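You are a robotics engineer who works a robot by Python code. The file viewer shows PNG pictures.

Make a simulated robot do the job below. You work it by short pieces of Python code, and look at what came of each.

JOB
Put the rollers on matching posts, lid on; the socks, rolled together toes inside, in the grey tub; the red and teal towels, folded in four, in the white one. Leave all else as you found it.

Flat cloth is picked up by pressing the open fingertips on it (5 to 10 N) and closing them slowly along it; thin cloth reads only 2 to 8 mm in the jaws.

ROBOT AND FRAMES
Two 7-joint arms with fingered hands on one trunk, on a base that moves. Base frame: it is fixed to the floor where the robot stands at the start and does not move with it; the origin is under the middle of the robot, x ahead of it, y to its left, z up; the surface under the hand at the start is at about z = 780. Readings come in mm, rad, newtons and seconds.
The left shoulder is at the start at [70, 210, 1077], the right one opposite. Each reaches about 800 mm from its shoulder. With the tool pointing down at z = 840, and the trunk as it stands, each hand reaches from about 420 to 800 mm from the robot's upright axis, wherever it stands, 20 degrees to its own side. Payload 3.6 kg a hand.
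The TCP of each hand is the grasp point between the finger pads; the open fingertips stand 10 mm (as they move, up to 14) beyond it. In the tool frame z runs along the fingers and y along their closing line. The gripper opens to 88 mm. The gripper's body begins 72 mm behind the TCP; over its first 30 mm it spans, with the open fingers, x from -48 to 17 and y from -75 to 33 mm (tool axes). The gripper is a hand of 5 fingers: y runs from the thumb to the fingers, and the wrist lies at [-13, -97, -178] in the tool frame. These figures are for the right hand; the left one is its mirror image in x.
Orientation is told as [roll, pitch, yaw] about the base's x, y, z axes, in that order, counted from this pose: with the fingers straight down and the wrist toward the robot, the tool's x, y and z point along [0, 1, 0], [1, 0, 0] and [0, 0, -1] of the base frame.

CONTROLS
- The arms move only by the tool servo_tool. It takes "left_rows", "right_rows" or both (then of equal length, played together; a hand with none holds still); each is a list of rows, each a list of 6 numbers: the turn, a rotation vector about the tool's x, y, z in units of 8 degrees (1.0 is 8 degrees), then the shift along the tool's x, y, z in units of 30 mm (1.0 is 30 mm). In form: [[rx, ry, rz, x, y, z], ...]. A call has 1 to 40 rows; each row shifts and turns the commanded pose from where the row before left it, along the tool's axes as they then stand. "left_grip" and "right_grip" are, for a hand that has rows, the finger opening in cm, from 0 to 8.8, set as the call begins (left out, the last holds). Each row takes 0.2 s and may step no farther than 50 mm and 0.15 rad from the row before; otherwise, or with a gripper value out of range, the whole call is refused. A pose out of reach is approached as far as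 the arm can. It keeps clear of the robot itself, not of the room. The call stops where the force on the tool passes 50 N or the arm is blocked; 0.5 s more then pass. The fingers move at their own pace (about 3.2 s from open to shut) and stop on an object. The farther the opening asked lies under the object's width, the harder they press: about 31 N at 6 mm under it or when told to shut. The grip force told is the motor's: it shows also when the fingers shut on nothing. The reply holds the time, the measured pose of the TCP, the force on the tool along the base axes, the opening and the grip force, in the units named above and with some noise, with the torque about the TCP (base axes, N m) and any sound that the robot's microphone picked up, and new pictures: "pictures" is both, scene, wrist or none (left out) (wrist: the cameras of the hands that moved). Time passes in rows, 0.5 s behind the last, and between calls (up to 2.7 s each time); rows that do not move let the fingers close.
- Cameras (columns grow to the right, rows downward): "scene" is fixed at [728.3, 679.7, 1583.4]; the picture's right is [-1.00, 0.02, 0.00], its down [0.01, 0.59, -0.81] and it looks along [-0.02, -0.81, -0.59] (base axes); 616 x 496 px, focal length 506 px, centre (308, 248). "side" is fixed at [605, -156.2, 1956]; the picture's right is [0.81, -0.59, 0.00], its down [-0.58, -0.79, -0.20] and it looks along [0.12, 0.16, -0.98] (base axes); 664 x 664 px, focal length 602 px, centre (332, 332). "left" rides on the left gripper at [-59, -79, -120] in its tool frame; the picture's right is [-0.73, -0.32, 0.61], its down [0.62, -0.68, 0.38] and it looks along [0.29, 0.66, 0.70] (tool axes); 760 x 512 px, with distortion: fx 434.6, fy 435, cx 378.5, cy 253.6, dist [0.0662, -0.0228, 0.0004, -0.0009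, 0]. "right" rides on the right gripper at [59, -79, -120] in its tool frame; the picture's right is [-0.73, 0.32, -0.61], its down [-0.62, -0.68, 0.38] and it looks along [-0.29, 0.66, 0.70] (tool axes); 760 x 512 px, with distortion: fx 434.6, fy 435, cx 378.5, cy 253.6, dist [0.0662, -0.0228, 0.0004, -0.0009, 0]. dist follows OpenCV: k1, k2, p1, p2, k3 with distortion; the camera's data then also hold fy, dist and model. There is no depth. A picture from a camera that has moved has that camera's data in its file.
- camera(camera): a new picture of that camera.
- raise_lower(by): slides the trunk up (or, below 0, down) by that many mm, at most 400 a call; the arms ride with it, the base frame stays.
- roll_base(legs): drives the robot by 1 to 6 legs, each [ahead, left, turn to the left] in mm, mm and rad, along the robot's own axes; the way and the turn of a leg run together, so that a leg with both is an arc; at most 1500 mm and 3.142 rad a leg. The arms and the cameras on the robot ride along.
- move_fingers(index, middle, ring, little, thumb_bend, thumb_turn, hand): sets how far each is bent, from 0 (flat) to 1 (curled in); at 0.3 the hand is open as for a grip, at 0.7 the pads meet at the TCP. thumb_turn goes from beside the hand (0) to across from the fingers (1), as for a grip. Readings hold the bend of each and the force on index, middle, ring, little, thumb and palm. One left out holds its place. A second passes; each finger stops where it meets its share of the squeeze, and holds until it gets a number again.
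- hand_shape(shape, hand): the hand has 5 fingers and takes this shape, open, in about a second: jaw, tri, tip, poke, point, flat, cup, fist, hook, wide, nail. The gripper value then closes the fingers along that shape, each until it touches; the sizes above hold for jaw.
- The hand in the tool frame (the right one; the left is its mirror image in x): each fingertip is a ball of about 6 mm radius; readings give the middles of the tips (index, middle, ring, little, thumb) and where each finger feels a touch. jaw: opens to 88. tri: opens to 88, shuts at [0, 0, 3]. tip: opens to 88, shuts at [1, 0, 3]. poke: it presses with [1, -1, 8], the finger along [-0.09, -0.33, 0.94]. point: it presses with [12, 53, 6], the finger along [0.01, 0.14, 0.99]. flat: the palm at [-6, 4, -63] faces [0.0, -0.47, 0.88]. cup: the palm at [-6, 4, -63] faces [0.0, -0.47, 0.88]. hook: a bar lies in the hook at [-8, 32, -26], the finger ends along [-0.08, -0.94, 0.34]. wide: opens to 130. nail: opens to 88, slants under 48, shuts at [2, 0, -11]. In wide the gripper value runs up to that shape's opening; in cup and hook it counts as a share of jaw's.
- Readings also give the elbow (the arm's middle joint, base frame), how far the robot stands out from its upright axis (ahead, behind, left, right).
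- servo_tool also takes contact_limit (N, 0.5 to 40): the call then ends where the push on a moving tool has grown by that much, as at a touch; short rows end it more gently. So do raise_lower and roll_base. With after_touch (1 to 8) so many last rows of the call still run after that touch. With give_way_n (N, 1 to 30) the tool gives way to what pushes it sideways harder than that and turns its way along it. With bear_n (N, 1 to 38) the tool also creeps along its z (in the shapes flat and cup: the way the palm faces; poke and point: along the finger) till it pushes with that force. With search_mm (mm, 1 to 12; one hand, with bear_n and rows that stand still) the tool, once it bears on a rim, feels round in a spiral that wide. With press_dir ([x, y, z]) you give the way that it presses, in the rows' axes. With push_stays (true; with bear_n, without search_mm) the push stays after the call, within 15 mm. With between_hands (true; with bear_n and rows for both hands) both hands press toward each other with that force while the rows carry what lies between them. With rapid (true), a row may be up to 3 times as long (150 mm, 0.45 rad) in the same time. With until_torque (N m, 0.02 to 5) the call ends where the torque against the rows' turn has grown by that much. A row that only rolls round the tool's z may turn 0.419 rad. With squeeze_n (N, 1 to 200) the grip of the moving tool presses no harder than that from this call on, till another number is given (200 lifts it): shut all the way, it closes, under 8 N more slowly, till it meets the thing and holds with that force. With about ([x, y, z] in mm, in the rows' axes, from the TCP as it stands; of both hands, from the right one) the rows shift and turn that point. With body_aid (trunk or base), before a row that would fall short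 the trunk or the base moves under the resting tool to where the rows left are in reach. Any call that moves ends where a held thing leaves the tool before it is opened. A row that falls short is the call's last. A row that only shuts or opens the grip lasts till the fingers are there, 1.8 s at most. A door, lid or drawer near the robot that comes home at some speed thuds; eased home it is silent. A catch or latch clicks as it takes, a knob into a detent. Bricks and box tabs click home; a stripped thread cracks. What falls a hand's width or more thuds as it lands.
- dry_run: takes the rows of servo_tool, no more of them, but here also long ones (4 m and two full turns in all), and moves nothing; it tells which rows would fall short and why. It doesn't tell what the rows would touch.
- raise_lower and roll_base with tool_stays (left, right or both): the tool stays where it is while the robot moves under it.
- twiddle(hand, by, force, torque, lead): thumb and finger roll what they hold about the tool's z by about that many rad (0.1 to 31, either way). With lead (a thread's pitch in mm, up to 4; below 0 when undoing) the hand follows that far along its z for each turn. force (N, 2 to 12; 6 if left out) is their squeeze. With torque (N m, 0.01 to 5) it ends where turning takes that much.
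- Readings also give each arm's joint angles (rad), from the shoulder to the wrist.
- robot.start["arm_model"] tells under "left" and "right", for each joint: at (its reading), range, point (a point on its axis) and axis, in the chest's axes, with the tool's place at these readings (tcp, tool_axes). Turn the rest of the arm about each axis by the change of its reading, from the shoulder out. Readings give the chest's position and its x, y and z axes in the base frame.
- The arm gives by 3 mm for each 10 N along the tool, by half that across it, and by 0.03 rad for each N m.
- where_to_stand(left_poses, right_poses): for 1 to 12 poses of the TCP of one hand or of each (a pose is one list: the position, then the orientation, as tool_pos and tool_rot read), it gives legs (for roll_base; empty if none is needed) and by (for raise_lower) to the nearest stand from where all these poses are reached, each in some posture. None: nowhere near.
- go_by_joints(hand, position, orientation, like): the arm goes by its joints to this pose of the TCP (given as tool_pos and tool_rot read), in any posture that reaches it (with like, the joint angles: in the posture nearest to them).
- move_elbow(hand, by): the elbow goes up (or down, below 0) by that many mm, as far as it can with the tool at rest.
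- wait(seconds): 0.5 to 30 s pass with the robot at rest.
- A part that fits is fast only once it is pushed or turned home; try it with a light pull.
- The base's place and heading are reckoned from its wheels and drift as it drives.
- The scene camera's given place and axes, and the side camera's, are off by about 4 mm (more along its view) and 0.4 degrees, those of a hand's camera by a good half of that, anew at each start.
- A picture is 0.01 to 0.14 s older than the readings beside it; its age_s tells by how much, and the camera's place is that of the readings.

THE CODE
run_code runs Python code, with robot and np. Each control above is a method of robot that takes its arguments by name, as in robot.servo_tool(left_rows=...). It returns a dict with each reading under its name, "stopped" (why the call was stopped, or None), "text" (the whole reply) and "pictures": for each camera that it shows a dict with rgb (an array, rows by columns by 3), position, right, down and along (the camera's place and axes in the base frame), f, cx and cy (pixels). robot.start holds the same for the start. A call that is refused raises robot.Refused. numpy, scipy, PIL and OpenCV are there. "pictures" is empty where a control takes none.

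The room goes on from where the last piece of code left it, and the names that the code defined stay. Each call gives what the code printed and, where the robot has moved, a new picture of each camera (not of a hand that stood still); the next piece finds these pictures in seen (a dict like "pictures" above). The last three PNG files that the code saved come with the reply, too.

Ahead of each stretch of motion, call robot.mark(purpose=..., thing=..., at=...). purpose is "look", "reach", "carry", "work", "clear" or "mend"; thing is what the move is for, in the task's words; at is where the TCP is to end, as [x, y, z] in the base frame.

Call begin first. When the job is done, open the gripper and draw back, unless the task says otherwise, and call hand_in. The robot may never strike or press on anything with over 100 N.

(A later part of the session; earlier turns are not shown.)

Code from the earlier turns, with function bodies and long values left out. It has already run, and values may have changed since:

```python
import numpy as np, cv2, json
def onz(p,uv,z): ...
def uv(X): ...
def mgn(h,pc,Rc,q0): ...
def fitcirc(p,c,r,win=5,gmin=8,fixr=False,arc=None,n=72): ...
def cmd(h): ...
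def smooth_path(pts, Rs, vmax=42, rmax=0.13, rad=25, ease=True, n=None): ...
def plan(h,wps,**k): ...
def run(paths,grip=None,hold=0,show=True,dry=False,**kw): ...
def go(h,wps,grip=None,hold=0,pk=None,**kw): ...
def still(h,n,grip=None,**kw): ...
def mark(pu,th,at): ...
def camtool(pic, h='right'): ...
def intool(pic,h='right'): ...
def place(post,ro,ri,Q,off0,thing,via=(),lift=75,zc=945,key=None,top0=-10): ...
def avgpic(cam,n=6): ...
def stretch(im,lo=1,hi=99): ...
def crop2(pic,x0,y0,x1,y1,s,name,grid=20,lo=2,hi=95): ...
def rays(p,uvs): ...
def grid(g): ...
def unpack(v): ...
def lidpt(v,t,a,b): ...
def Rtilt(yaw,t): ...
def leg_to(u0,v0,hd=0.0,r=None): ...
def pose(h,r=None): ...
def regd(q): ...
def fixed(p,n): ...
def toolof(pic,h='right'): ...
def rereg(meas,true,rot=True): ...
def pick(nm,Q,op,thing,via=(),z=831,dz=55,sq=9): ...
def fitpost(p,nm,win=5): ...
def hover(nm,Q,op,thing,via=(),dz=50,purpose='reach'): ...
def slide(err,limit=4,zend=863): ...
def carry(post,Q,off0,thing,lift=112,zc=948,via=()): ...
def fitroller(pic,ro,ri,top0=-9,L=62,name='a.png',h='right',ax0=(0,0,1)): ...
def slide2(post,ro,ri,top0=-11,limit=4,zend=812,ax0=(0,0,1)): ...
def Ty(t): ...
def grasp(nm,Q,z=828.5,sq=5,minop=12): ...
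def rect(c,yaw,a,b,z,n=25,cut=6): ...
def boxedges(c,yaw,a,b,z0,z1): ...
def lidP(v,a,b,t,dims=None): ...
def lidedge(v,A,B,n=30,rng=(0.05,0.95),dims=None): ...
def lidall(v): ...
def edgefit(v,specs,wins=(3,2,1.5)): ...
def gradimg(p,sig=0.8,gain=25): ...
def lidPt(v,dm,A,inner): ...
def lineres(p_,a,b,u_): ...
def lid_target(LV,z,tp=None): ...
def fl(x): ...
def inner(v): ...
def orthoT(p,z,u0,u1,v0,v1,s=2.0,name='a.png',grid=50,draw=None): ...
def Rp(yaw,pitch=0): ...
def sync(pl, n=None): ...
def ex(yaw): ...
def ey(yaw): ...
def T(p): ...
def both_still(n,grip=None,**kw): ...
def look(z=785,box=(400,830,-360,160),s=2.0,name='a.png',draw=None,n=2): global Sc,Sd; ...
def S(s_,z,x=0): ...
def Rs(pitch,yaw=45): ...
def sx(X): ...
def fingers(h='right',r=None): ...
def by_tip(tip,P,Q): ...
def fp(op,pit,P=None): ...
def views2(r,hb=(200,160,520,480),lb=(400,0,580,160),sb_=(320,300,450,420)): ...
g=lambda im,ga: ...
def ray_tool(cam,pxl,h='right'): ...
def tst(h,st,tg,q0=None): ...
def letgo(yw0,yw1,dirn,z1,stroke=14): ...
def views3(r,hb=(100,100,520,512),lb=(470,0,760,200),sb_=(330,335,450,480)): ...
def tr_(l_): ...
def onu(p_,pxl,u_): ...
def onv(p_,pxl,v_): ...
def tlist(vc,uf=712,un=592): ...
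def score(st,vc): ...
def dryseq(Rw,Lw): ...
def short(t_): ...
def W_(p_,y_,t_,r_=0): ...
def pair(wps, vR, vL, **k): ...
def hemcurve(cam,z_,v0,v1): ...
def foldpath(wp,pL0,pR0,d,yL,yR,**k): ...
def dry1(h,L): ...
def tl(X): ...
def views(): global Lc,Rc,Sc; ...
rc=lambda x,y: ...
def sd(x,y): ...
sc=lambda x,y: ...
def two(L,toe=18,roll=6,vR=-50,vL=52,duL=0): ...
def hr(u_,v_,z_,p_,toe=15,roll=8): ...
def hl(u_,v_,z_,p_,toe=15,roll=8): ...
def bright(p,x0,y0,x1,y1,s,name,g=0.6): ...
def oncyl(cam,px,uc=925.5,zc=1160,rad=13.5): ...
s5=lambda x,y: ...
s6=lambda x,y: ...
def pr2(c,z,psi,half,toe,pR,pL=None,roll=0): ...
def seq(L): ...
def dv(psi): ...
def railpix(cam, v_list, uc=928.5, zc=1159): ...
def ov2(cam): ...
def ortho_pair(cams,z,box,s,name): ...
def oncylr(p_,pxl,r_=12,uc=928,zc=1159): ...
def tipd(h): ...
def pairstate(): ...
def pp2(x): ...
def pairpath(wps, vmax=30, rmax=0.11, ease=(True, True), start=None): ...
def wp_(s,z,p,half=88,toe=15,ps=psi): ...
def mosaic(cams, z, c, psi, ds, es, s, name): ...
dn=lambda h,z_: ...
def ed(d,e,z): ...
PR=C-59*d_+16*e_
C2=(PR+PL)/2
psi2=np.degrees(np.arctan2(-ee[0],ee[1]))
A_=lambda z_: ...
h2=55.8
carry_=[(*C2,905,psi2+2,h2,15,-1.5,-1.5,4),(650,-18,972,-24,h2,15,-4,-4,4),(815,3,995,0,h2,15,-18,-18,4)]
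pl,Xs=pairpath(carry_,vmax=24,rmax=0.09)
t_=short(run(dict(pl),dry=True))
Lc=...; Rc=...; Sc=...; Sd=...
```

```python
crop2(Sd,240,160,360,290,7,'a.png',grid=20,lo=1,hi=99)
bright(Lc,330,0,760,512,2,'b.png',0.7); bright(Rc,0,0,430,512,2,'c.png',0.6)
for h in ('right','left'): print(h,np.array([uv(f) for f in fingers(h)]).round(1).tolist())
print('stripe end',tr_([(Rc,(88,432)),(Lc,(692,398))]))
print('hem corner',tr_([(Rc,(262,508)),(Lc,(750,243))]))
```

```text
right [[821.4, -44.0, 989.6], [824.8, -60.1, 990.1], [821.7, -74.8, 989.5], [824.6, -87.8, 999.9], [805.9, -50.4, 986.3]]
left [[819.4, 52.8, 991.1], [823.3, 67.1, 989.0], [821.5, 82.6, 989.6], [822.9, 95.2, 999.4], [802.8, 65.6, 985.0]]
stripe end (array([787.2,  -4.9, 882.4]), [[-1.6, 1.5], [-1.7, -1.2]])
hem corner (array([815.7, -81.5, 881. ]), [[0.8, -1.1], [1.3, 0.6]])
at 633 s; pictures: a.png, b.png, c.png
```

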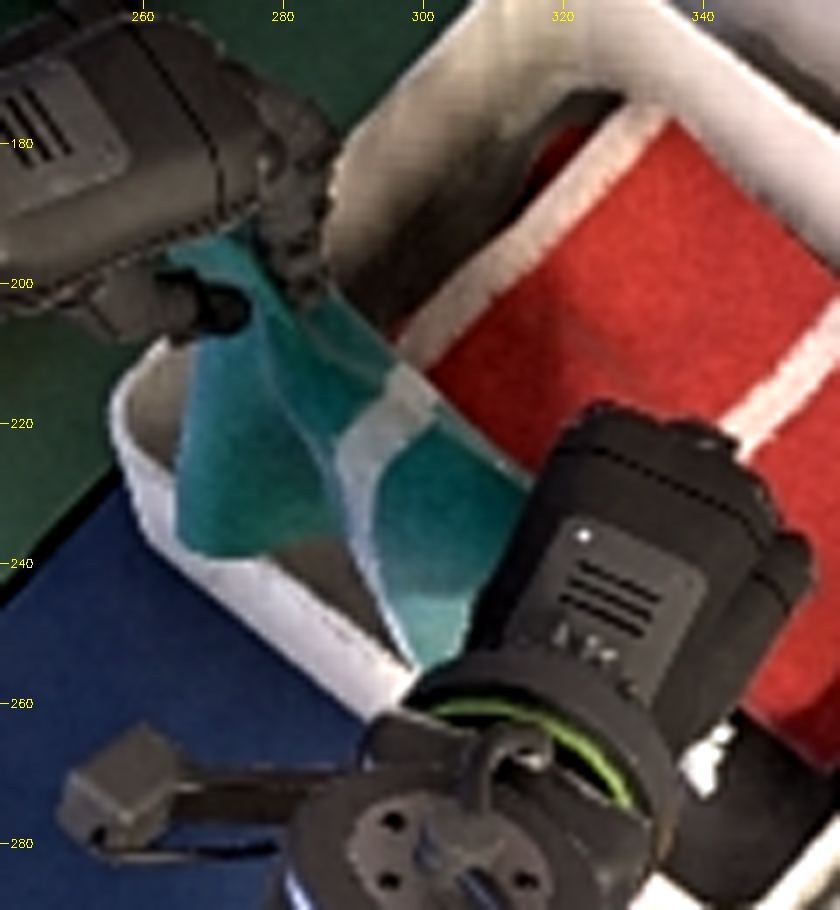

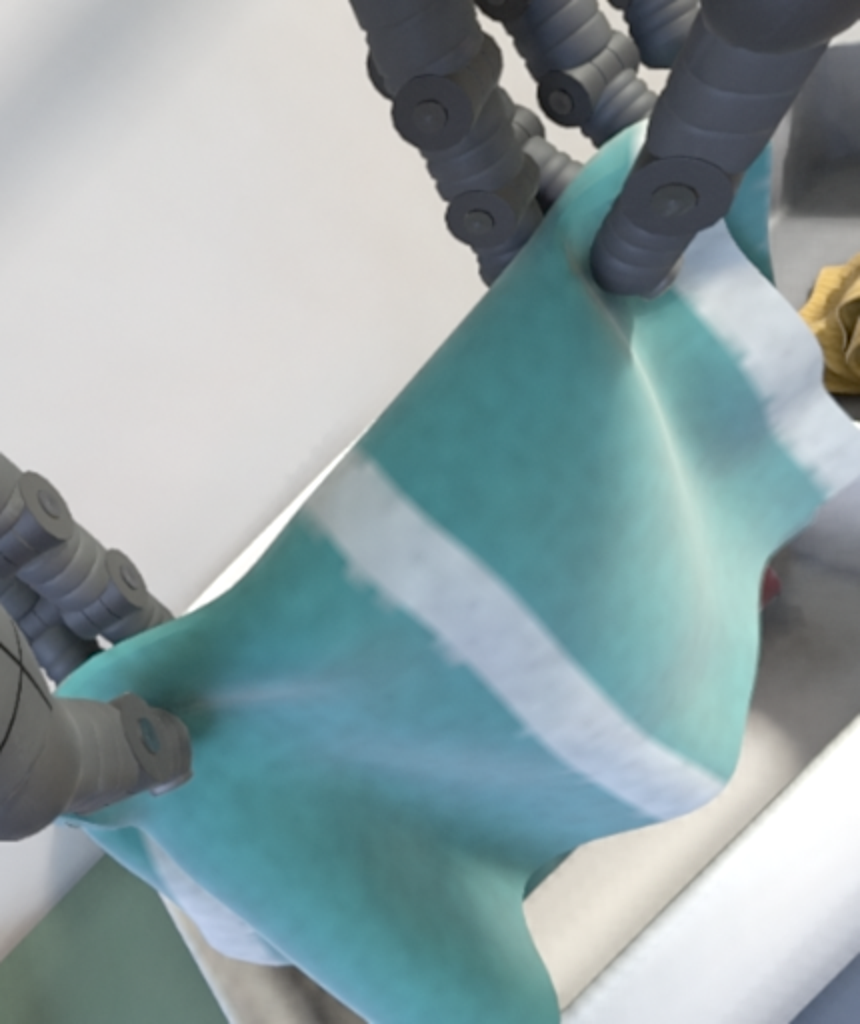

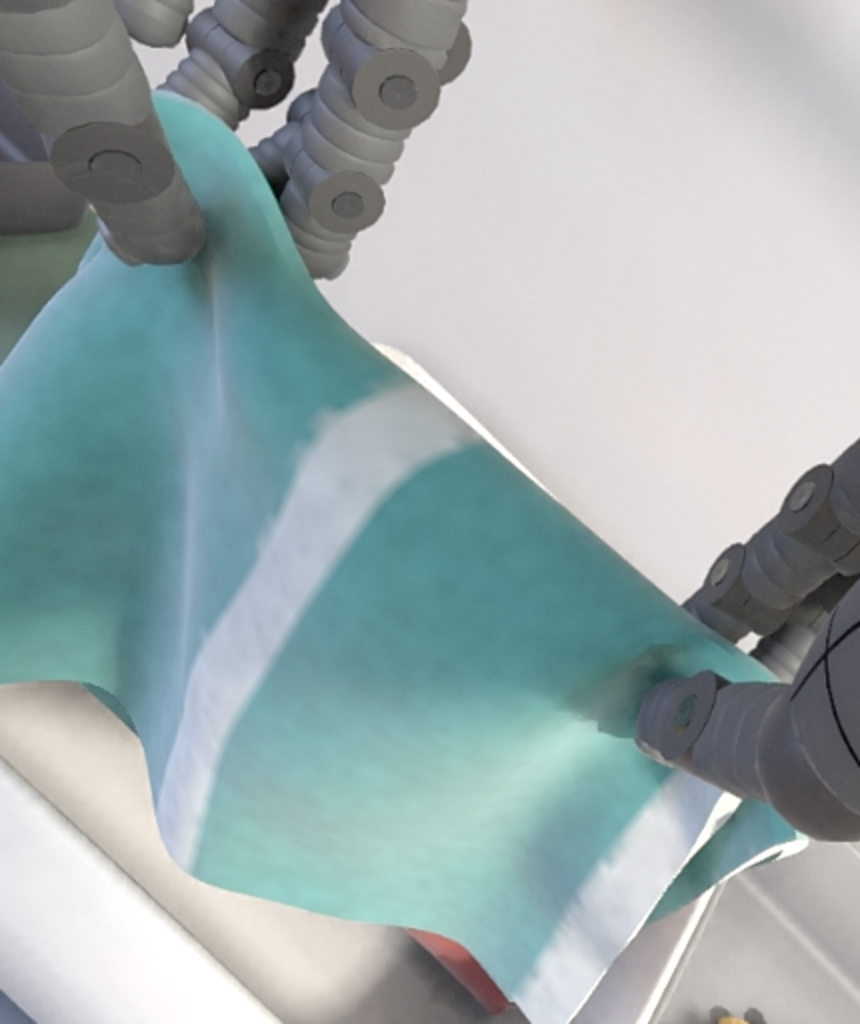

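```python
print('thumb lobe',tr_([(Sc,(298.5,447)),(Sd,(265.5,237))]))
for px_ in [(298.5,447),(290,455),(257,480),(248,470),(270,445),(248,425),(240,385)]:
    print(px_,[uv(onz(Sc,px_,z_)).round(0).tolist() for z_ in (882,895,910)])
# red towel's outline and heights
for nm_,a_,b_ in [('stripe front end',(239,446),(None)),]: pass
look(805,(760,1020,-140,160),3,'a.png')
```

```text
thumb lobe (array([771. ,  66.3, 886.7]), [[-0.5, -0.1], [-0.3, 0.2]])
(298.5, 447) [[770.0, 64.0, 882.0], [771.0, 72.0, 895.0], [774.0, 81.0, 910.0]]
(290, 455) [[785.0, 73.0, 882.0], [787.0, 81.0, 895.0], [789.0, 90.0, 910.0]]
(257, 480) [[840.0, 100.0, 882.0], [841.0, 107.0, 895.0], [841.0, 115.0, 910.0]]
(248, 470) [[851.0, 81.0, 882.0], [851.0, 89.0, 895.0], [851.0, 97.0, 910.0]]
(270, 445) [[811.0, 49.0, 882.0], [812.0, 58.0, 895.0], [814.0, 67.0, 910.0]]
(248, 425) [[838.0, 6.0, 882.0], [839.0, 15.0, 895.0], [840.0, 25.0, 910.0]]
(240, 385) [[839.0, -76.0, 882.0], [840.0, -65.0, 895.0], [840.0, -53.0, 910.0]]
at 633 s; pictures: a.png
```

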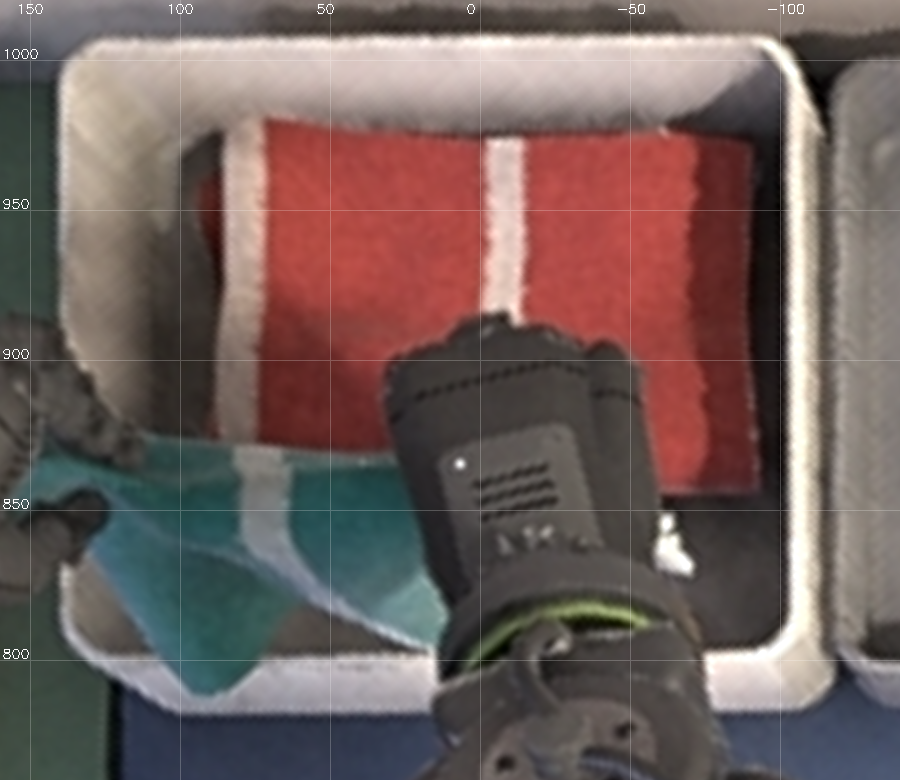

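```python
vc=2.5
tw=lambda u_,z_,p_:(u_,vc,z_,0,h2,15,p_,p_,4)
in_=[tw(890,975,-29),tw(955,948,-40),tw(978,926,-45)]
pl,Xs=pairpath(in_,vmax=24,rmax=0.09)
out_=[tw(972,909,-44),tw(945,894,-36),tw(905,865,-25),tw(862,832,-14)]
p2_,X2=pairpath(out_,vmax=16,rmax=0.07,start=Xs[-1])
print(len(Xs),len(X2),short(run({h:pl[h]+p2_[h] for h in pl},dry=True)))
# clearance of the hand's boxes from the tub's walls along the path
def handpts(h,op=0):
    sx=1 if h=='right' else -1; P_=[]
    for x in (-48,17):
        for y in (-75,33):
            for z in (-72,-102): P_.append((x*sx,y,z))
    for f in [(-44,8+op/2,-10),(-46,25+op/2,-35),(0,-13-op/2,5),(10,-35-op/2*0.6,-30),(-10,-35-op/2*0.6,-30),(12,-55,-60),(-20,-55,-60),(5,14+op/2,5),(5,40+op/3,-35),(59,-95,-120),(-13,-140,-178)]: P_.append((f[0]*sx,f[1],f[2]))
    return np.array(P_,float)
def tubclear(h,P_,Q_,op=0):
    X=np.array([uv(P_+Q_@p) for p in handpts(h,op)]); out=[]
    for x in X:
        du=min(x[0]-792,982-x[0]); dv_=min(x[1]+108,115-x[1]); m=min(du,dv_)
        hor=m if m>0 else max(-m-4,0); out.append(np.hypot(hor,max(x[2]-861,0)) if (m>0 or x[2]>861) else -1)
    i=int(np.argmin(out)); return round(float(out[i]),1),X[i].round(0).tolist()
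for i in range(0,len(X2),2): print(X2[i].round(0)[[0,2,6]],[tubclear(h,*p2_[h][i]) for h in ('right','left')])
print('end',[tubclear(h,*p2_[h][-1]) for h in ('right','left')],'open',[tubclear(h,*p2_[h][-1],56) for h in ('right','left')])
```

```text
9 11 right hand would fall short: row 9 (row 9: the arm is stretched; short by 8.0 mm and 0.017 rad; another posture of the arm reaches the last pose; with
[976. 918. -45.] [(46.1, [971.0, -54.0, 906.0]), (46.1, [971.0, 59.0, 906.0])]
[956. 899. -39.] [(42.2, [949.0, -55.0, 887.0]), (42.2, [949.0, 60.0, 887.0])]
[930. 884. -32.] [(35.2, [945.0, -96.0, 894.0]), (35.9, [945.0, 101.0, 894.0])]
[905. 865. -25.] [(18.8, [921.0, -95.0, 875.0]), (20.2, [921.0, 100.0, 875.0])]
[880. 846. -19.] [(13.0, [897.0, -95.0, 855.0]), (15.0, [897.0, 100.0, 855.0])]
[862. 832. -14.] [(13.2, [879.0, -95.0, 841.0]), (15.2, [879.0, 100.0, 841.0])]
end [(13.2, [879.0, -95.0, 841.0]), (15.2, [879.0, 100.0, 841.0])] open [(12.3, [804.0, -61.0, 849.0]), (12.3, [804.0, 66.0, 849.0])]
at 633 s; pictures: scene, side
```

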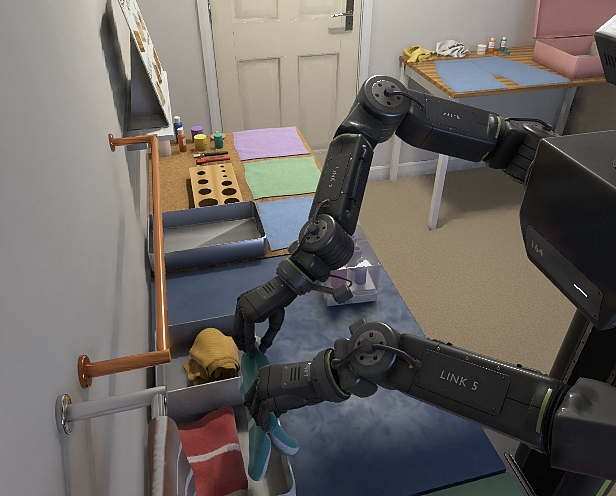

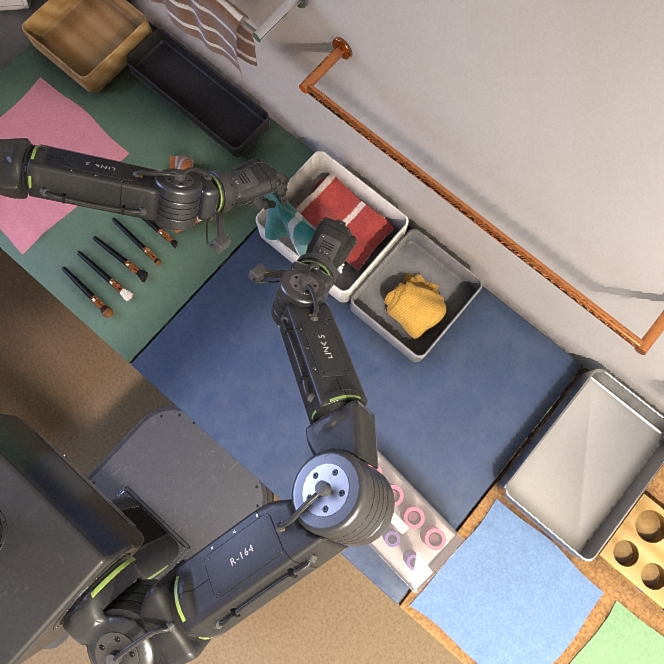

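```python
tw=lambda u_,z_,p_,ps=0:(u_,vc,z_,ps,h2,15,p_,p_,4)
for uc,ps_,pp_ in [(973,-7,-43),(972,-8,-43),(970,-8,-43),(968,-8,-43)]:
    in_=[tw(890,975,-29,-2),tw(950,948,-39,-5),tw(uc,926,pp_,ps_)]
    pl,Xs=pairpath(in_,vmax=24,rmax=0.09)
    out_=[tw(uc-8,909,-42,ps_),tw(940,894,-35,-6),tw(903,865,-25,-3),tw(862,832,-14,0)]
    p2_,X2=pairpath(out_,vmax=16,rmax=0.07,start=Xs[-1])
    print(uc,ps_,len(Xs),len(X2),short(run({h:pl[h]+p2_[h] for h in pl},dry=True)))
```

```text
973 -7 9 11 every row is in reach
972 -8 9 11 every row is in reach
970 -8 9 11 every row is in reach
968 -8 9 11 every row is in reach
at 633 s; pictures: scene, side
```

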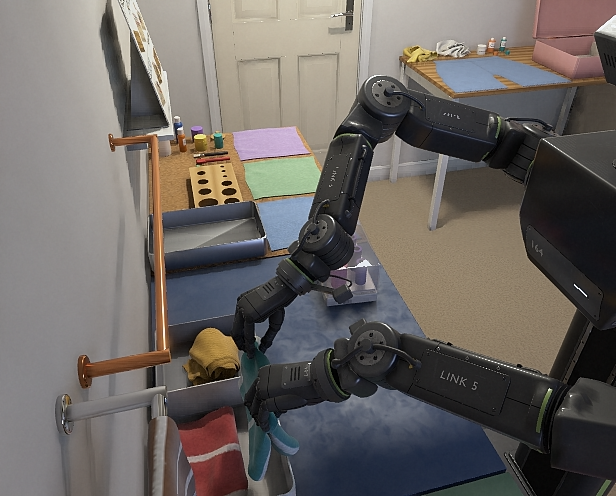

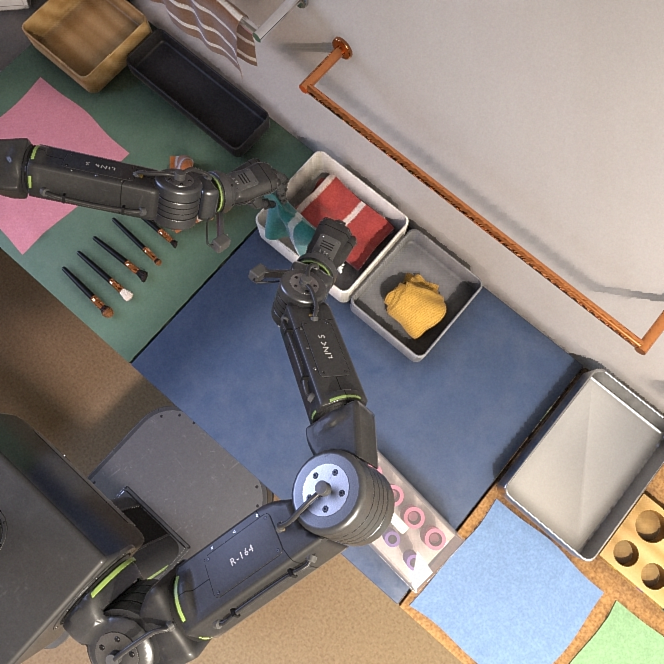

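```python
print(uv(onz(Sd,(257,37),1159)).round(0), uv(onz(Sd,(241,72),1000)).round(0))
in_=[tw(890,975,-29,-2),tw(950,950,-39,-5),tw(971,928,-43,-7)]
pl,Xs=pairpath(in_,vmax=22,rmax=0.08)
t_=short(run(dict(pl),dry=True)); print(t_)
if t_.startswith('every row'):
    mark('carry','teal towel',pl['right'][-1][0])
    r=run(pl,None)
    print({h:tipd(h) for h in ('right','left')})
    Lc=fixed(avgpic('left',3),'left'); Rc=fixed(avgpic('right',3),'right'); Sd=fixed(avgpic('side',2),'side'); Sc=fixed(avgpic('scene',4),'scene')
    crop2(Sc,130,320,300,496,5,'a.png',grid=20,lo=1,hi=99); crop2(Sd,280,130,430,290,6,'b.png',grid=20,lo=1,hi=99)
```

```text
[ 943.  196. 1159.] [ 950.  268. 1000.]
every row is in reach
  err right [ 0.9  1.7 -3.7] [-0.2  0.3  0.6] rows 10
  err left [ 1.3  2.2 -3. ] [-0.  -0.1  0.2] rows 10
t 636.8 stopped None
  right uv [965.5 -51.5 924.3] rpyT [  3.9 -42.7   8.6] F [-1.6, -0.4, 0.8] open 1.7 gf 7.5 ff [0.0, 0.0, 0.0, 0.0, 0.0, 0.0]
  left uv [979.6  59.7 925. ] rpyT [ -4.  -43.1 -21.8] F [-0.5, -0.8, 0.2] open 0.0 gf 7.5 ff [0.0, 0.0, 0.1, 0.0, 0.0, 0.1]
  >> ["left joints allow a turn about the tool's z of: [0.0, -1.396]", "right joints allow a turn about the tool's z of: [0.524, -0.175]"]
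{'right': [18.6, 18.9, 10.6], 'left': [17.2, 19.1, 12.1]}
at 637 s; pictures: scene, right, left, side, a.png, b.png
```

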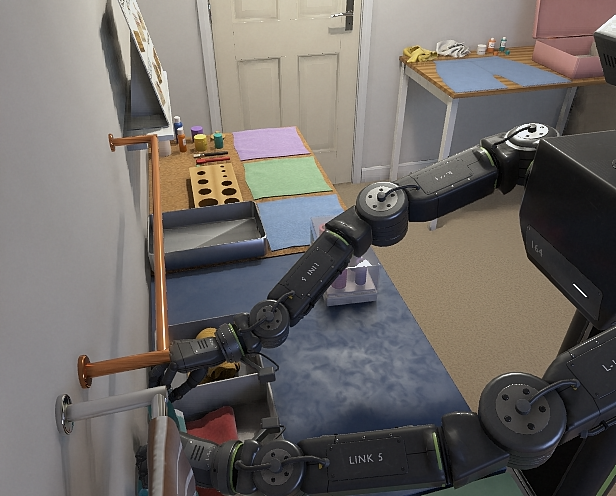

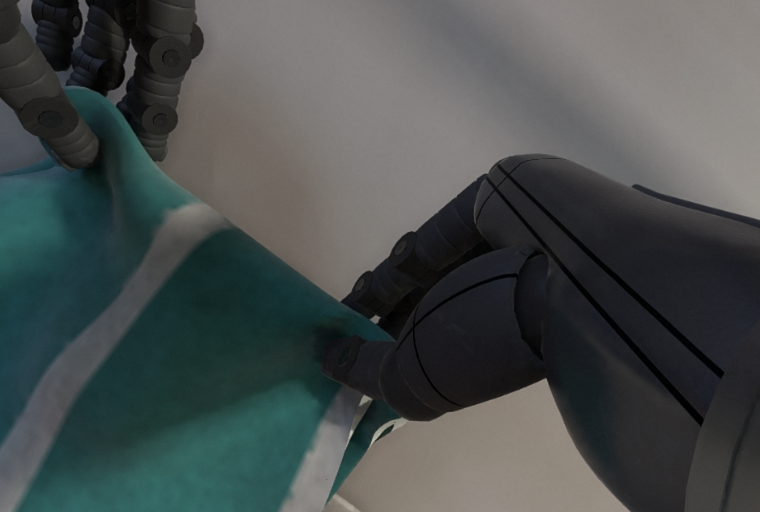

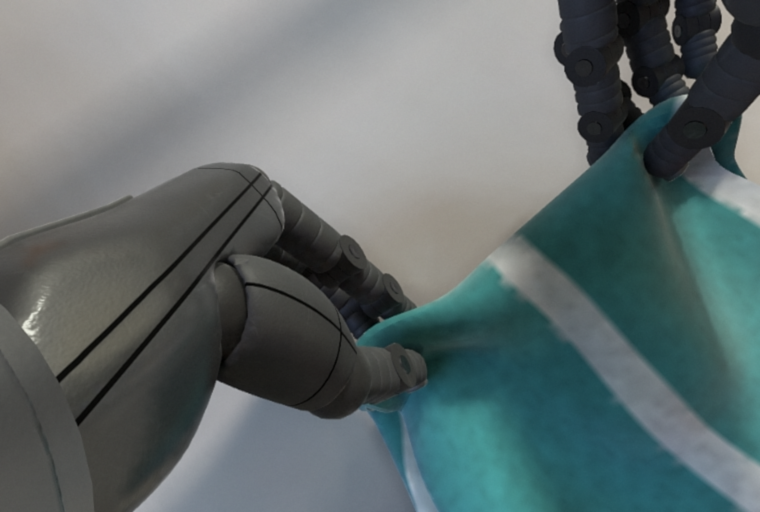

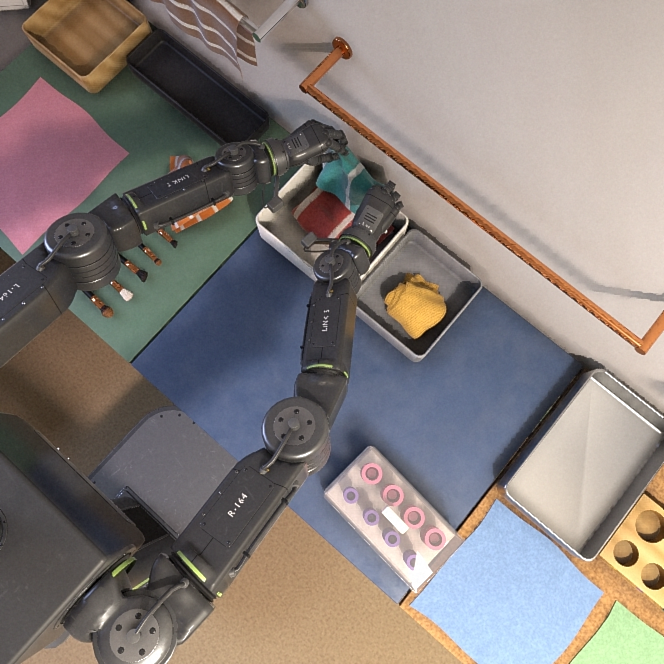

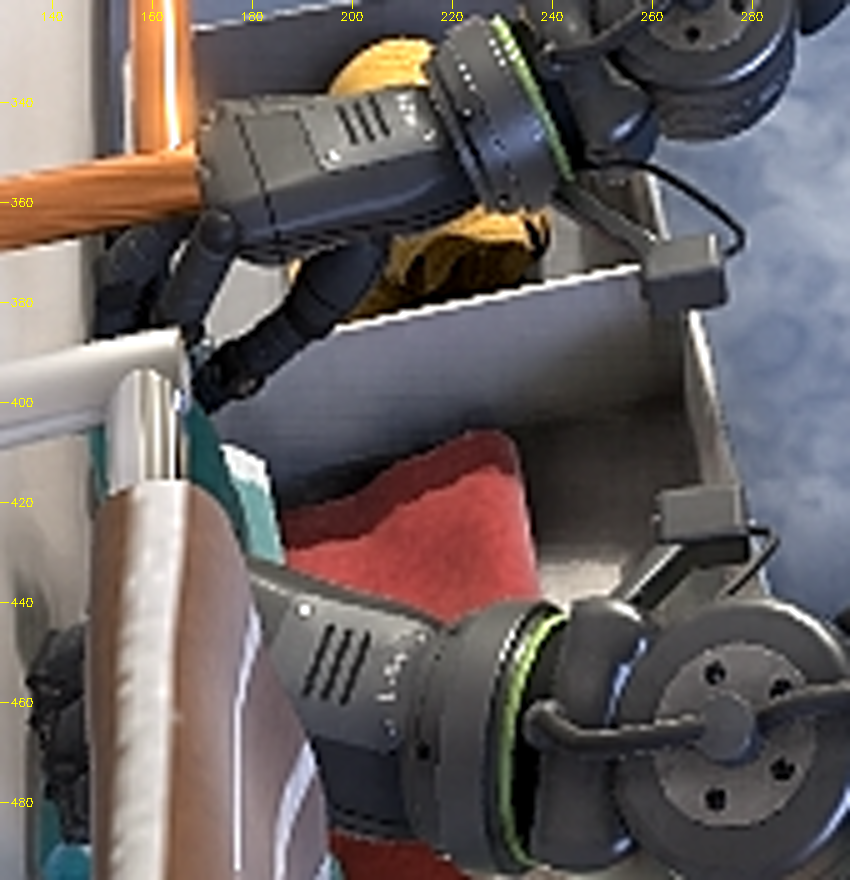

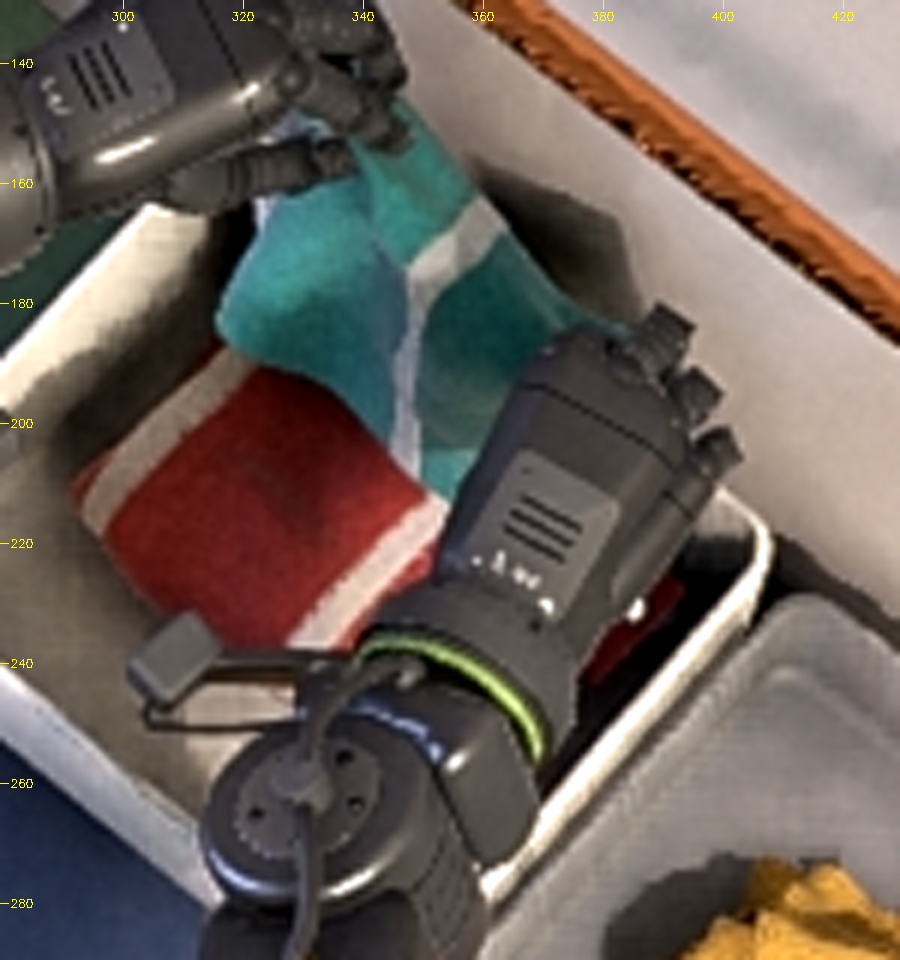

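```python
for px_ in [(316,184),(330,192),(347,208),(354,213)]:
    print(px_,[uv(onz(Sd,px_,z_)).round(0).tolist() for z_ in (815,825,835)])
for px_ in [(181,411),(185,430),(197,495)]:
    print('sc',px_,[uv(onz(Sc,px_,z_)).round(0).tolist() for z_ in (812,825,835)])
print('red front stripe', tr_([(Sd,(296,219)),(Sc,(245,495))]))
```

```text
(316, 184) [[938.0, 88.0, 815.0], [935.0, 85.0, 825.0], [931.0, 81.0, 835.0]]
(330, 192) [[943.0, 55.0, 815.0], [940.0, 52.0, 825.0], [937.0, 49.0, 835.0]]
(347, 208) [[940.0, 6.0, 815.0], [936.0, 4.0, 825.0], [933.0, 1.0, 835.0]]
(354, 213) [[941.0, -11.0, 815.0], [937.0, -14.0, 825.0], [934.0, -16.0, 835.0]]
sc (181, 411) [[948.0, -102.0, 812.0], [946.0, -92.0, 825.0], [945.0, -84.0, 835.0]]
sc (185, 430) [[943.0, -61.0, 812.0], [942.0, -51.0, 825.0], [941.0, -44.0, 835.0]]
sc (197, 495) [[932.0, 61.0, 812.0], [931.0, 68.0, 825.0], [930.0, 73.0, 835.0]]
red front stripe (array([859.4,  73.4, 800.3]), [[0.3, -0.2], [0.4, 0.1]])
at 637 s; pictures: none, as the robot has not moved
```

```python
out_=[tw(967,914,-42,-7),tw(943,909,-35,-6),tw(913,901,-27,-4),tw(879,874,-15,-1),tw(845,833,-2,1)]
p2_,X2=pairpath(out_,vmax=13,rmax=0.06)
t_=short(run(dict(p2_),dry=True)); print(len(X2),t_)
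print([ (X2[i].round(0)[[0,2,6]].tolist(),[tubclear(h,*p2_[h][i])[0] for h in ('right','left')]) for i in range(0,len(X2),2)])
print('end',[tubclear(h,*p2_[h][-1]) for h in ('right','left')])
if t_.startswith('every row'):
    mark('carry','teal towel',p2_['right'][-1][0])
    r=run(p2_,None)
    print({h:tipd(h) for h in ('right','left')})
    Lc=fixed(avgpic('left',3),'left'); Rc=fixed(avgpic('right',3),'right'); Sc=fixed(avgpic('scene',4),'scene')
    crop2(Sc,150,340,310,496,5,'a.png',grid=20,lo=1,hi=99); look(820,(760,1020,-140,160),3,'b.png')
```

```text
15 every row is in reach
[([970.0, 920.0, -43.0], [52.7, 47.9]), ([951.0, 910.0, -38.0], [57.8, 48.8]), ([929.0, 906.0, -31.0], [56.0, 57.2]), ([907.0, 898.0, -25.0], [48.2, 49.3]), ([889.0, 884.0, -19.0], [34.1, 35.4]), ([872.0, 867.0, -12.0], [19.2, 20.9]), ([856.0, 848.0, -6.0], [13.7, 15.3]), ([845.0, 833.0, -2.0], [14.0, 15.2])]
end [(14.0, [866.0, -94.0, 840.0]), (15.2, [807.0, 59.0, 862.0])]
  err right [0.1 0.7 0.2] [ 0.3  0.  -0.3] rows 15
  err left [ 1.1  1.2 -2. ] [-0.  -0.   0.2] rows 15
t 641.1 stopped None
  right uv [846.2 -52.7 833.2] rpyT [ 4.3 -2.1 15.7] F [-0.3, 1.2, 0.6] open 1.3 gf 7.0 ff [0.0, 0.0, 0.0, 0.0, 0.0, 0.0]
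  left uv [845.4  59.2 831. ] rpyT [ -4.   -2.  -13.8] F [0.3, -1.8, 1.1] open 0.0 gf 7.7 ff [0.1, 0.0, 0.1, 0.0, 0.0, 0.1]
  >> ["left joints allow a turn about the tool's z of: [0.0, -1.396]", "right joints allow a turn about the tool's z of: [1.047, -0.175]"]
{'right': [16.6, 18.8, 11.0], 'left': [18.1, 19.1, 12.9]}
at 643 s; pictures: scene, right, left, side, a.png, b.png
```

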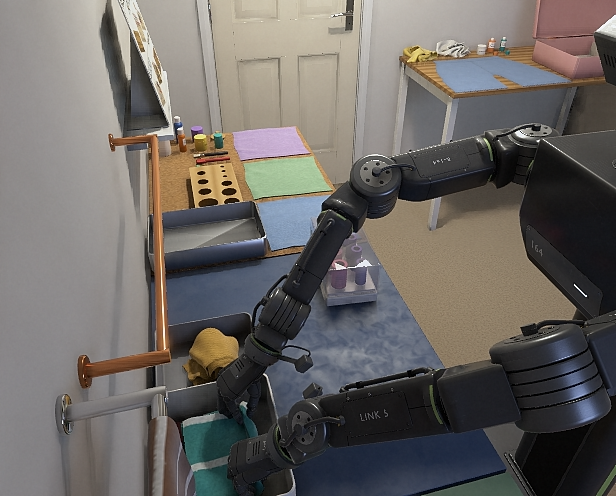

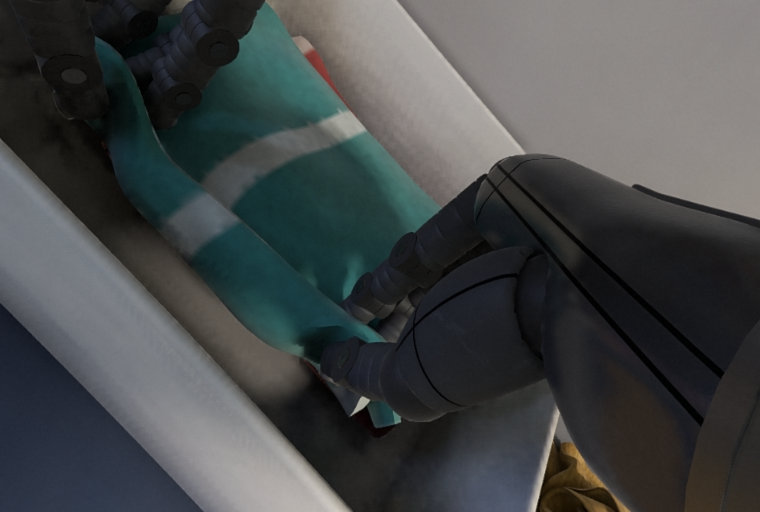

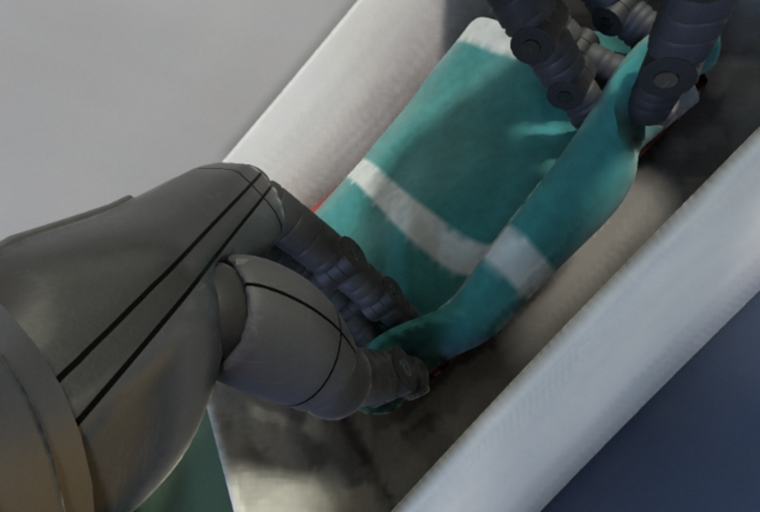

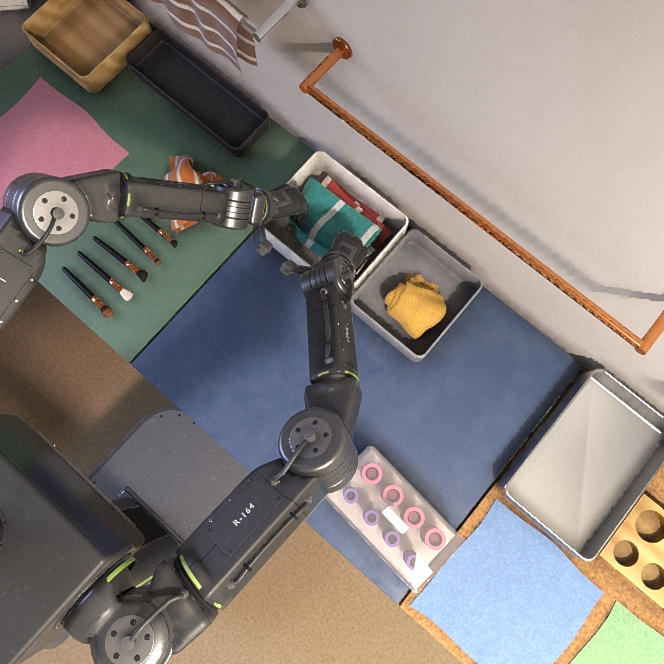

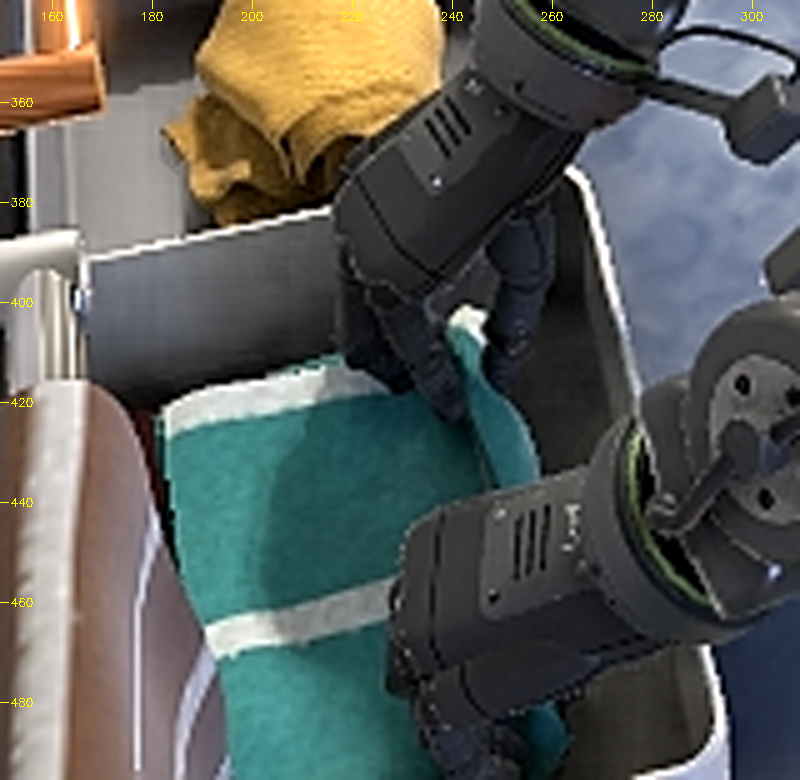

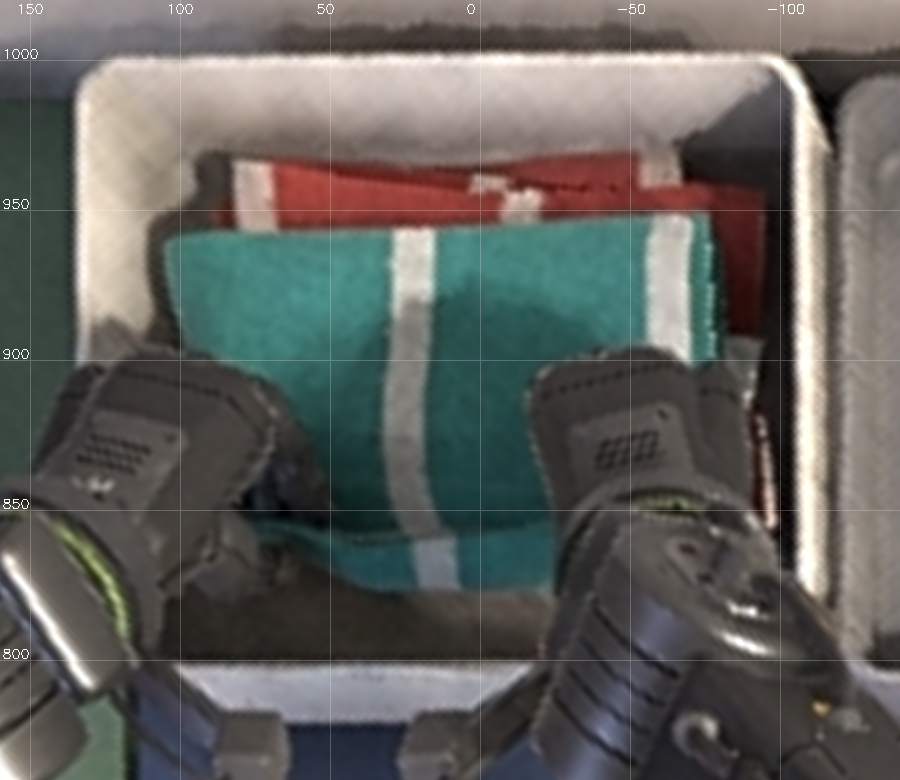

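```python
Sd=fixed(avgpic('side',12),'side')
bright(Sd,345,205,405,285,13,'a.png',0.5)
bright(Rc,270,300,440,460,6,'b.png',0.5); bright(Lc,440,0,760,200,3.5,'c.png',0.5)
```

```text
at 643 s; pictures: a.png, b.png, c.png
```

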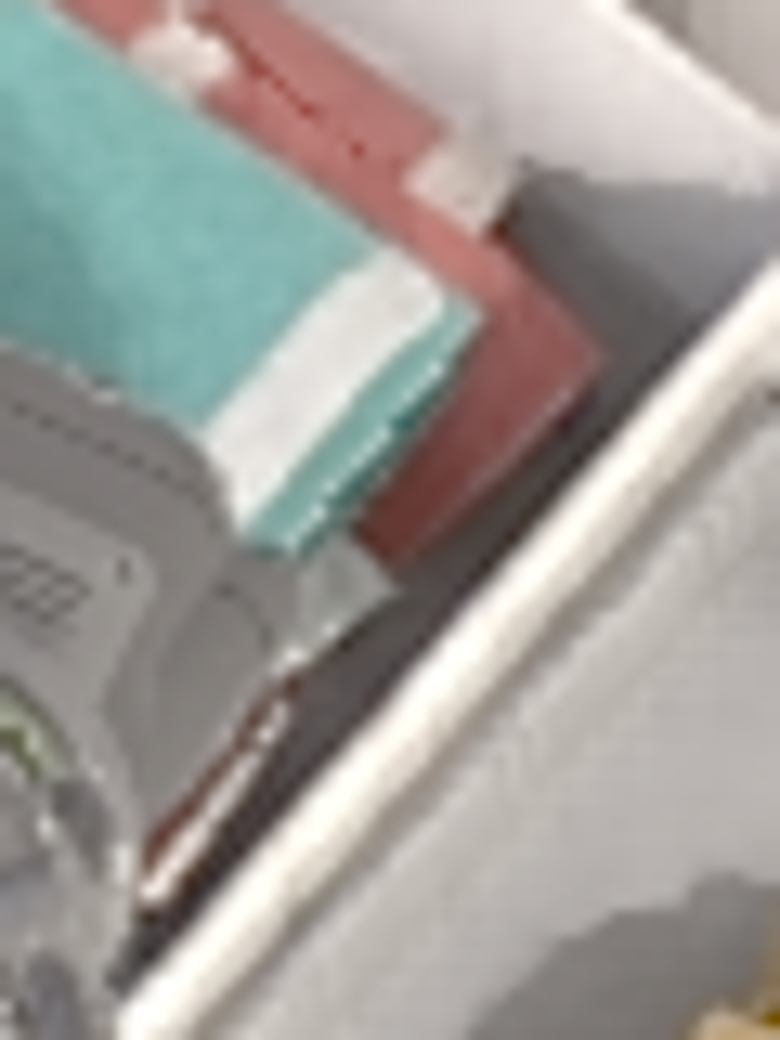

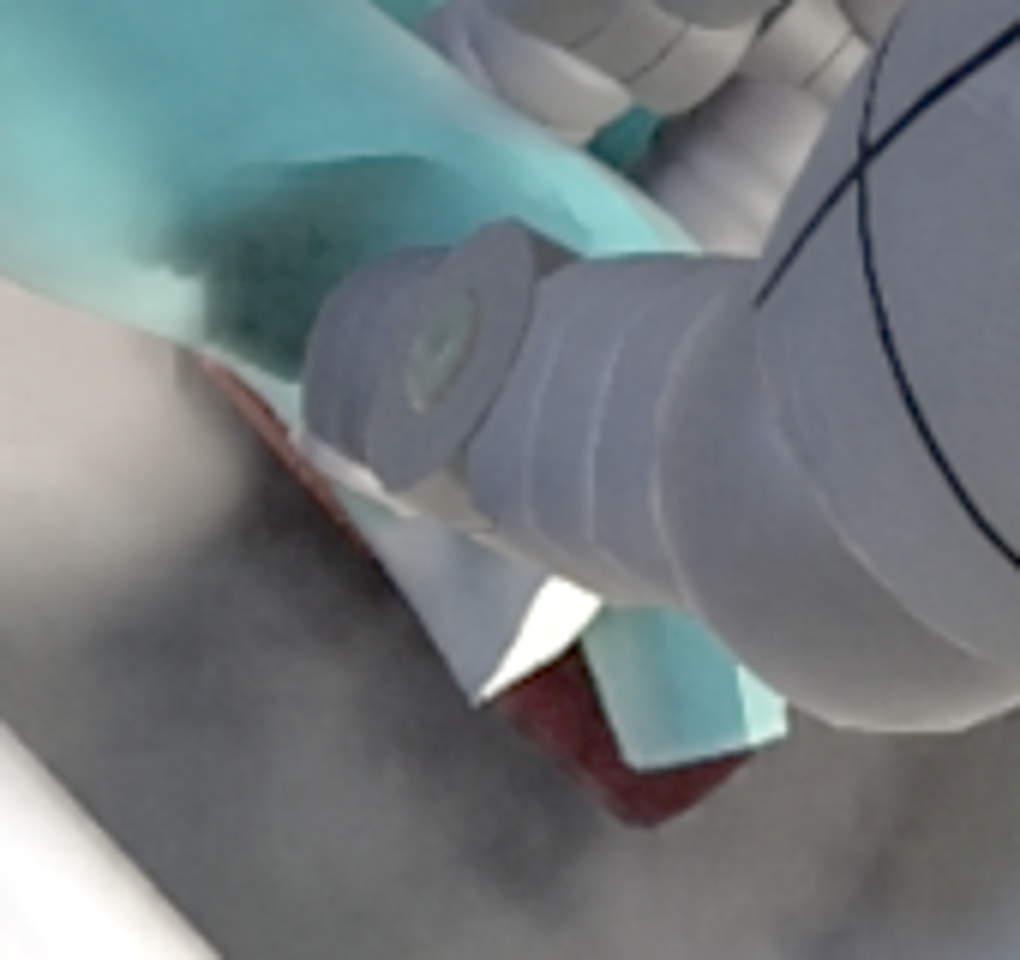

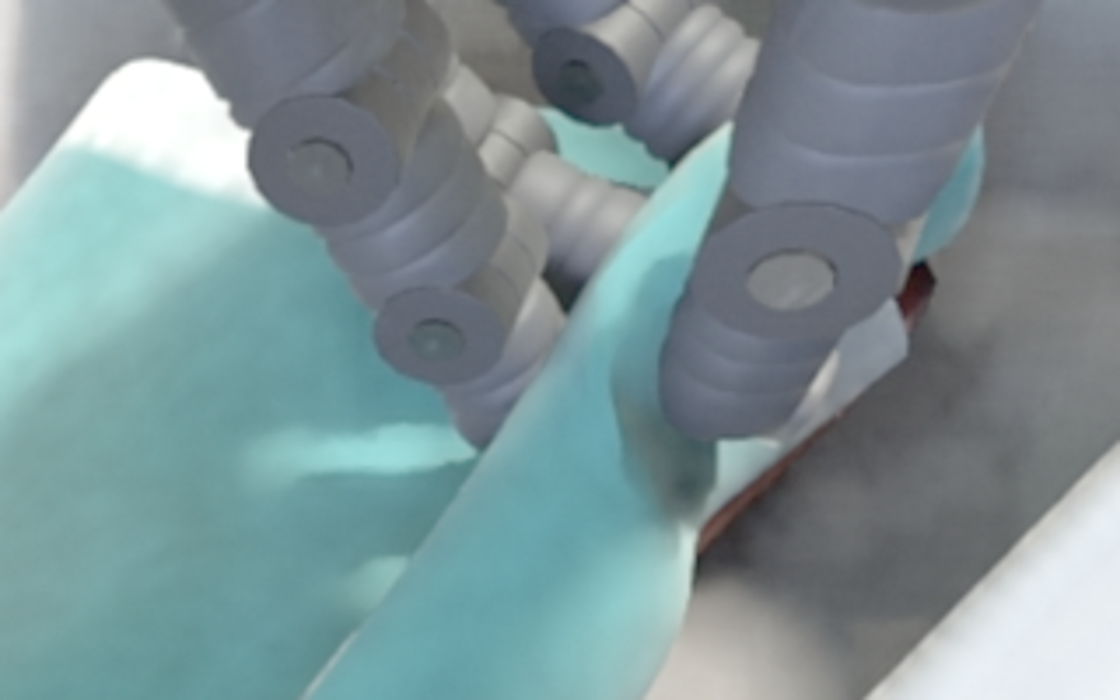

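```python
for h in ('right','left'): print(h,np.array([uv(f) for f in fingers(h)]).round(1).tolist())
print('hem bulge',tr_([(Rc,(350,417)),(Lc,(699,99))]))
print('red front right corner',tr_([(Rc,(377,437)),(Lc,(707,80))]))
print('top stripe far end',tr_([(Rc,(357,122)),(Lc,(359,169))]), tr_([(Sd,(347,204)),(Lc,(359,169))]))
print('top hem far corner',tr_([(Sc,(182.5,422)),(Sd,(379.3,228.5))]))
print('stripe at loop',tr_([(Rc,(180,245)),(Lc,(540,283))]))
for z_ in (800,807,815): print(z_,'low corner',uv(onz(Sd,(375.5,250.2),z_)).round(1),'red top corner',uv(onz(Sd,(391.4,232.5),z_)).round(1),'red low hem',uv(onz(Sd,(385,218.5),z_)).round(1),'red near',uv(onz(Sd,(356.5,274.5),z_)).round(1))
```

```text
right [[848.7, -45.0, 830.0], [855.1, -59.3, 829.8], [851.4, -75.4, 830.6], [857.1, -87.7, 840.7], [833.6, -52.5, 830.6]]
left [[847.7, 52.0, 827.5], [852.3, 66.7, 827.7], [849.6, 82.0, 829.3], [855.0, 93.8, 838.1], [831.9, 63.6, 826.0]]
hem bulge (array([837.5, -75.3, 802.9]), [[-0.4, 0.4], [-0.5, -0.3]])
red front right corner (array([849.6, -94.8, 787.4]), [[-0.1, 0.1], [-0.1, -0.1]])
top stripe far end (array([946.7,  20.8, 817.3]), [[-0.8, 0.8], [-0.8, -0.8]]) (array([948.4,  16.8, 813.1]), [[-1.1, -1.9], [7.3, -3.0]])
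top hem far corner (array([946. , -72.1, 820.2]), [[-0.2, -0.0], [-0.2, 0.1]])
stripe at loop (array([827.6,  11.4, 812. ]), [[-2.3, 1.7], [-2.1, -1.7]])
800 low corner [913. -92. 800.] red top corner [962.9 -92.3 800. ] red low hem [977.6 -63.3 800. ] red near [849.1 -95.9 800. ]
807 low corner [910.8 -93.2 807. ] red top corner [960.4 -93.5 807. ] red low hem [975.1 -64.6 807. ] red near [847.3 -97.  807. ]
815 low corner [908.3 -94.6 815. ] red top corner [957.5 -94.9 815. ] red low hem [972.1 -66.2 815. ] red near [845.3 -98.4 815. ]
at 643 s; pictures: none, as the robot has not moved
```

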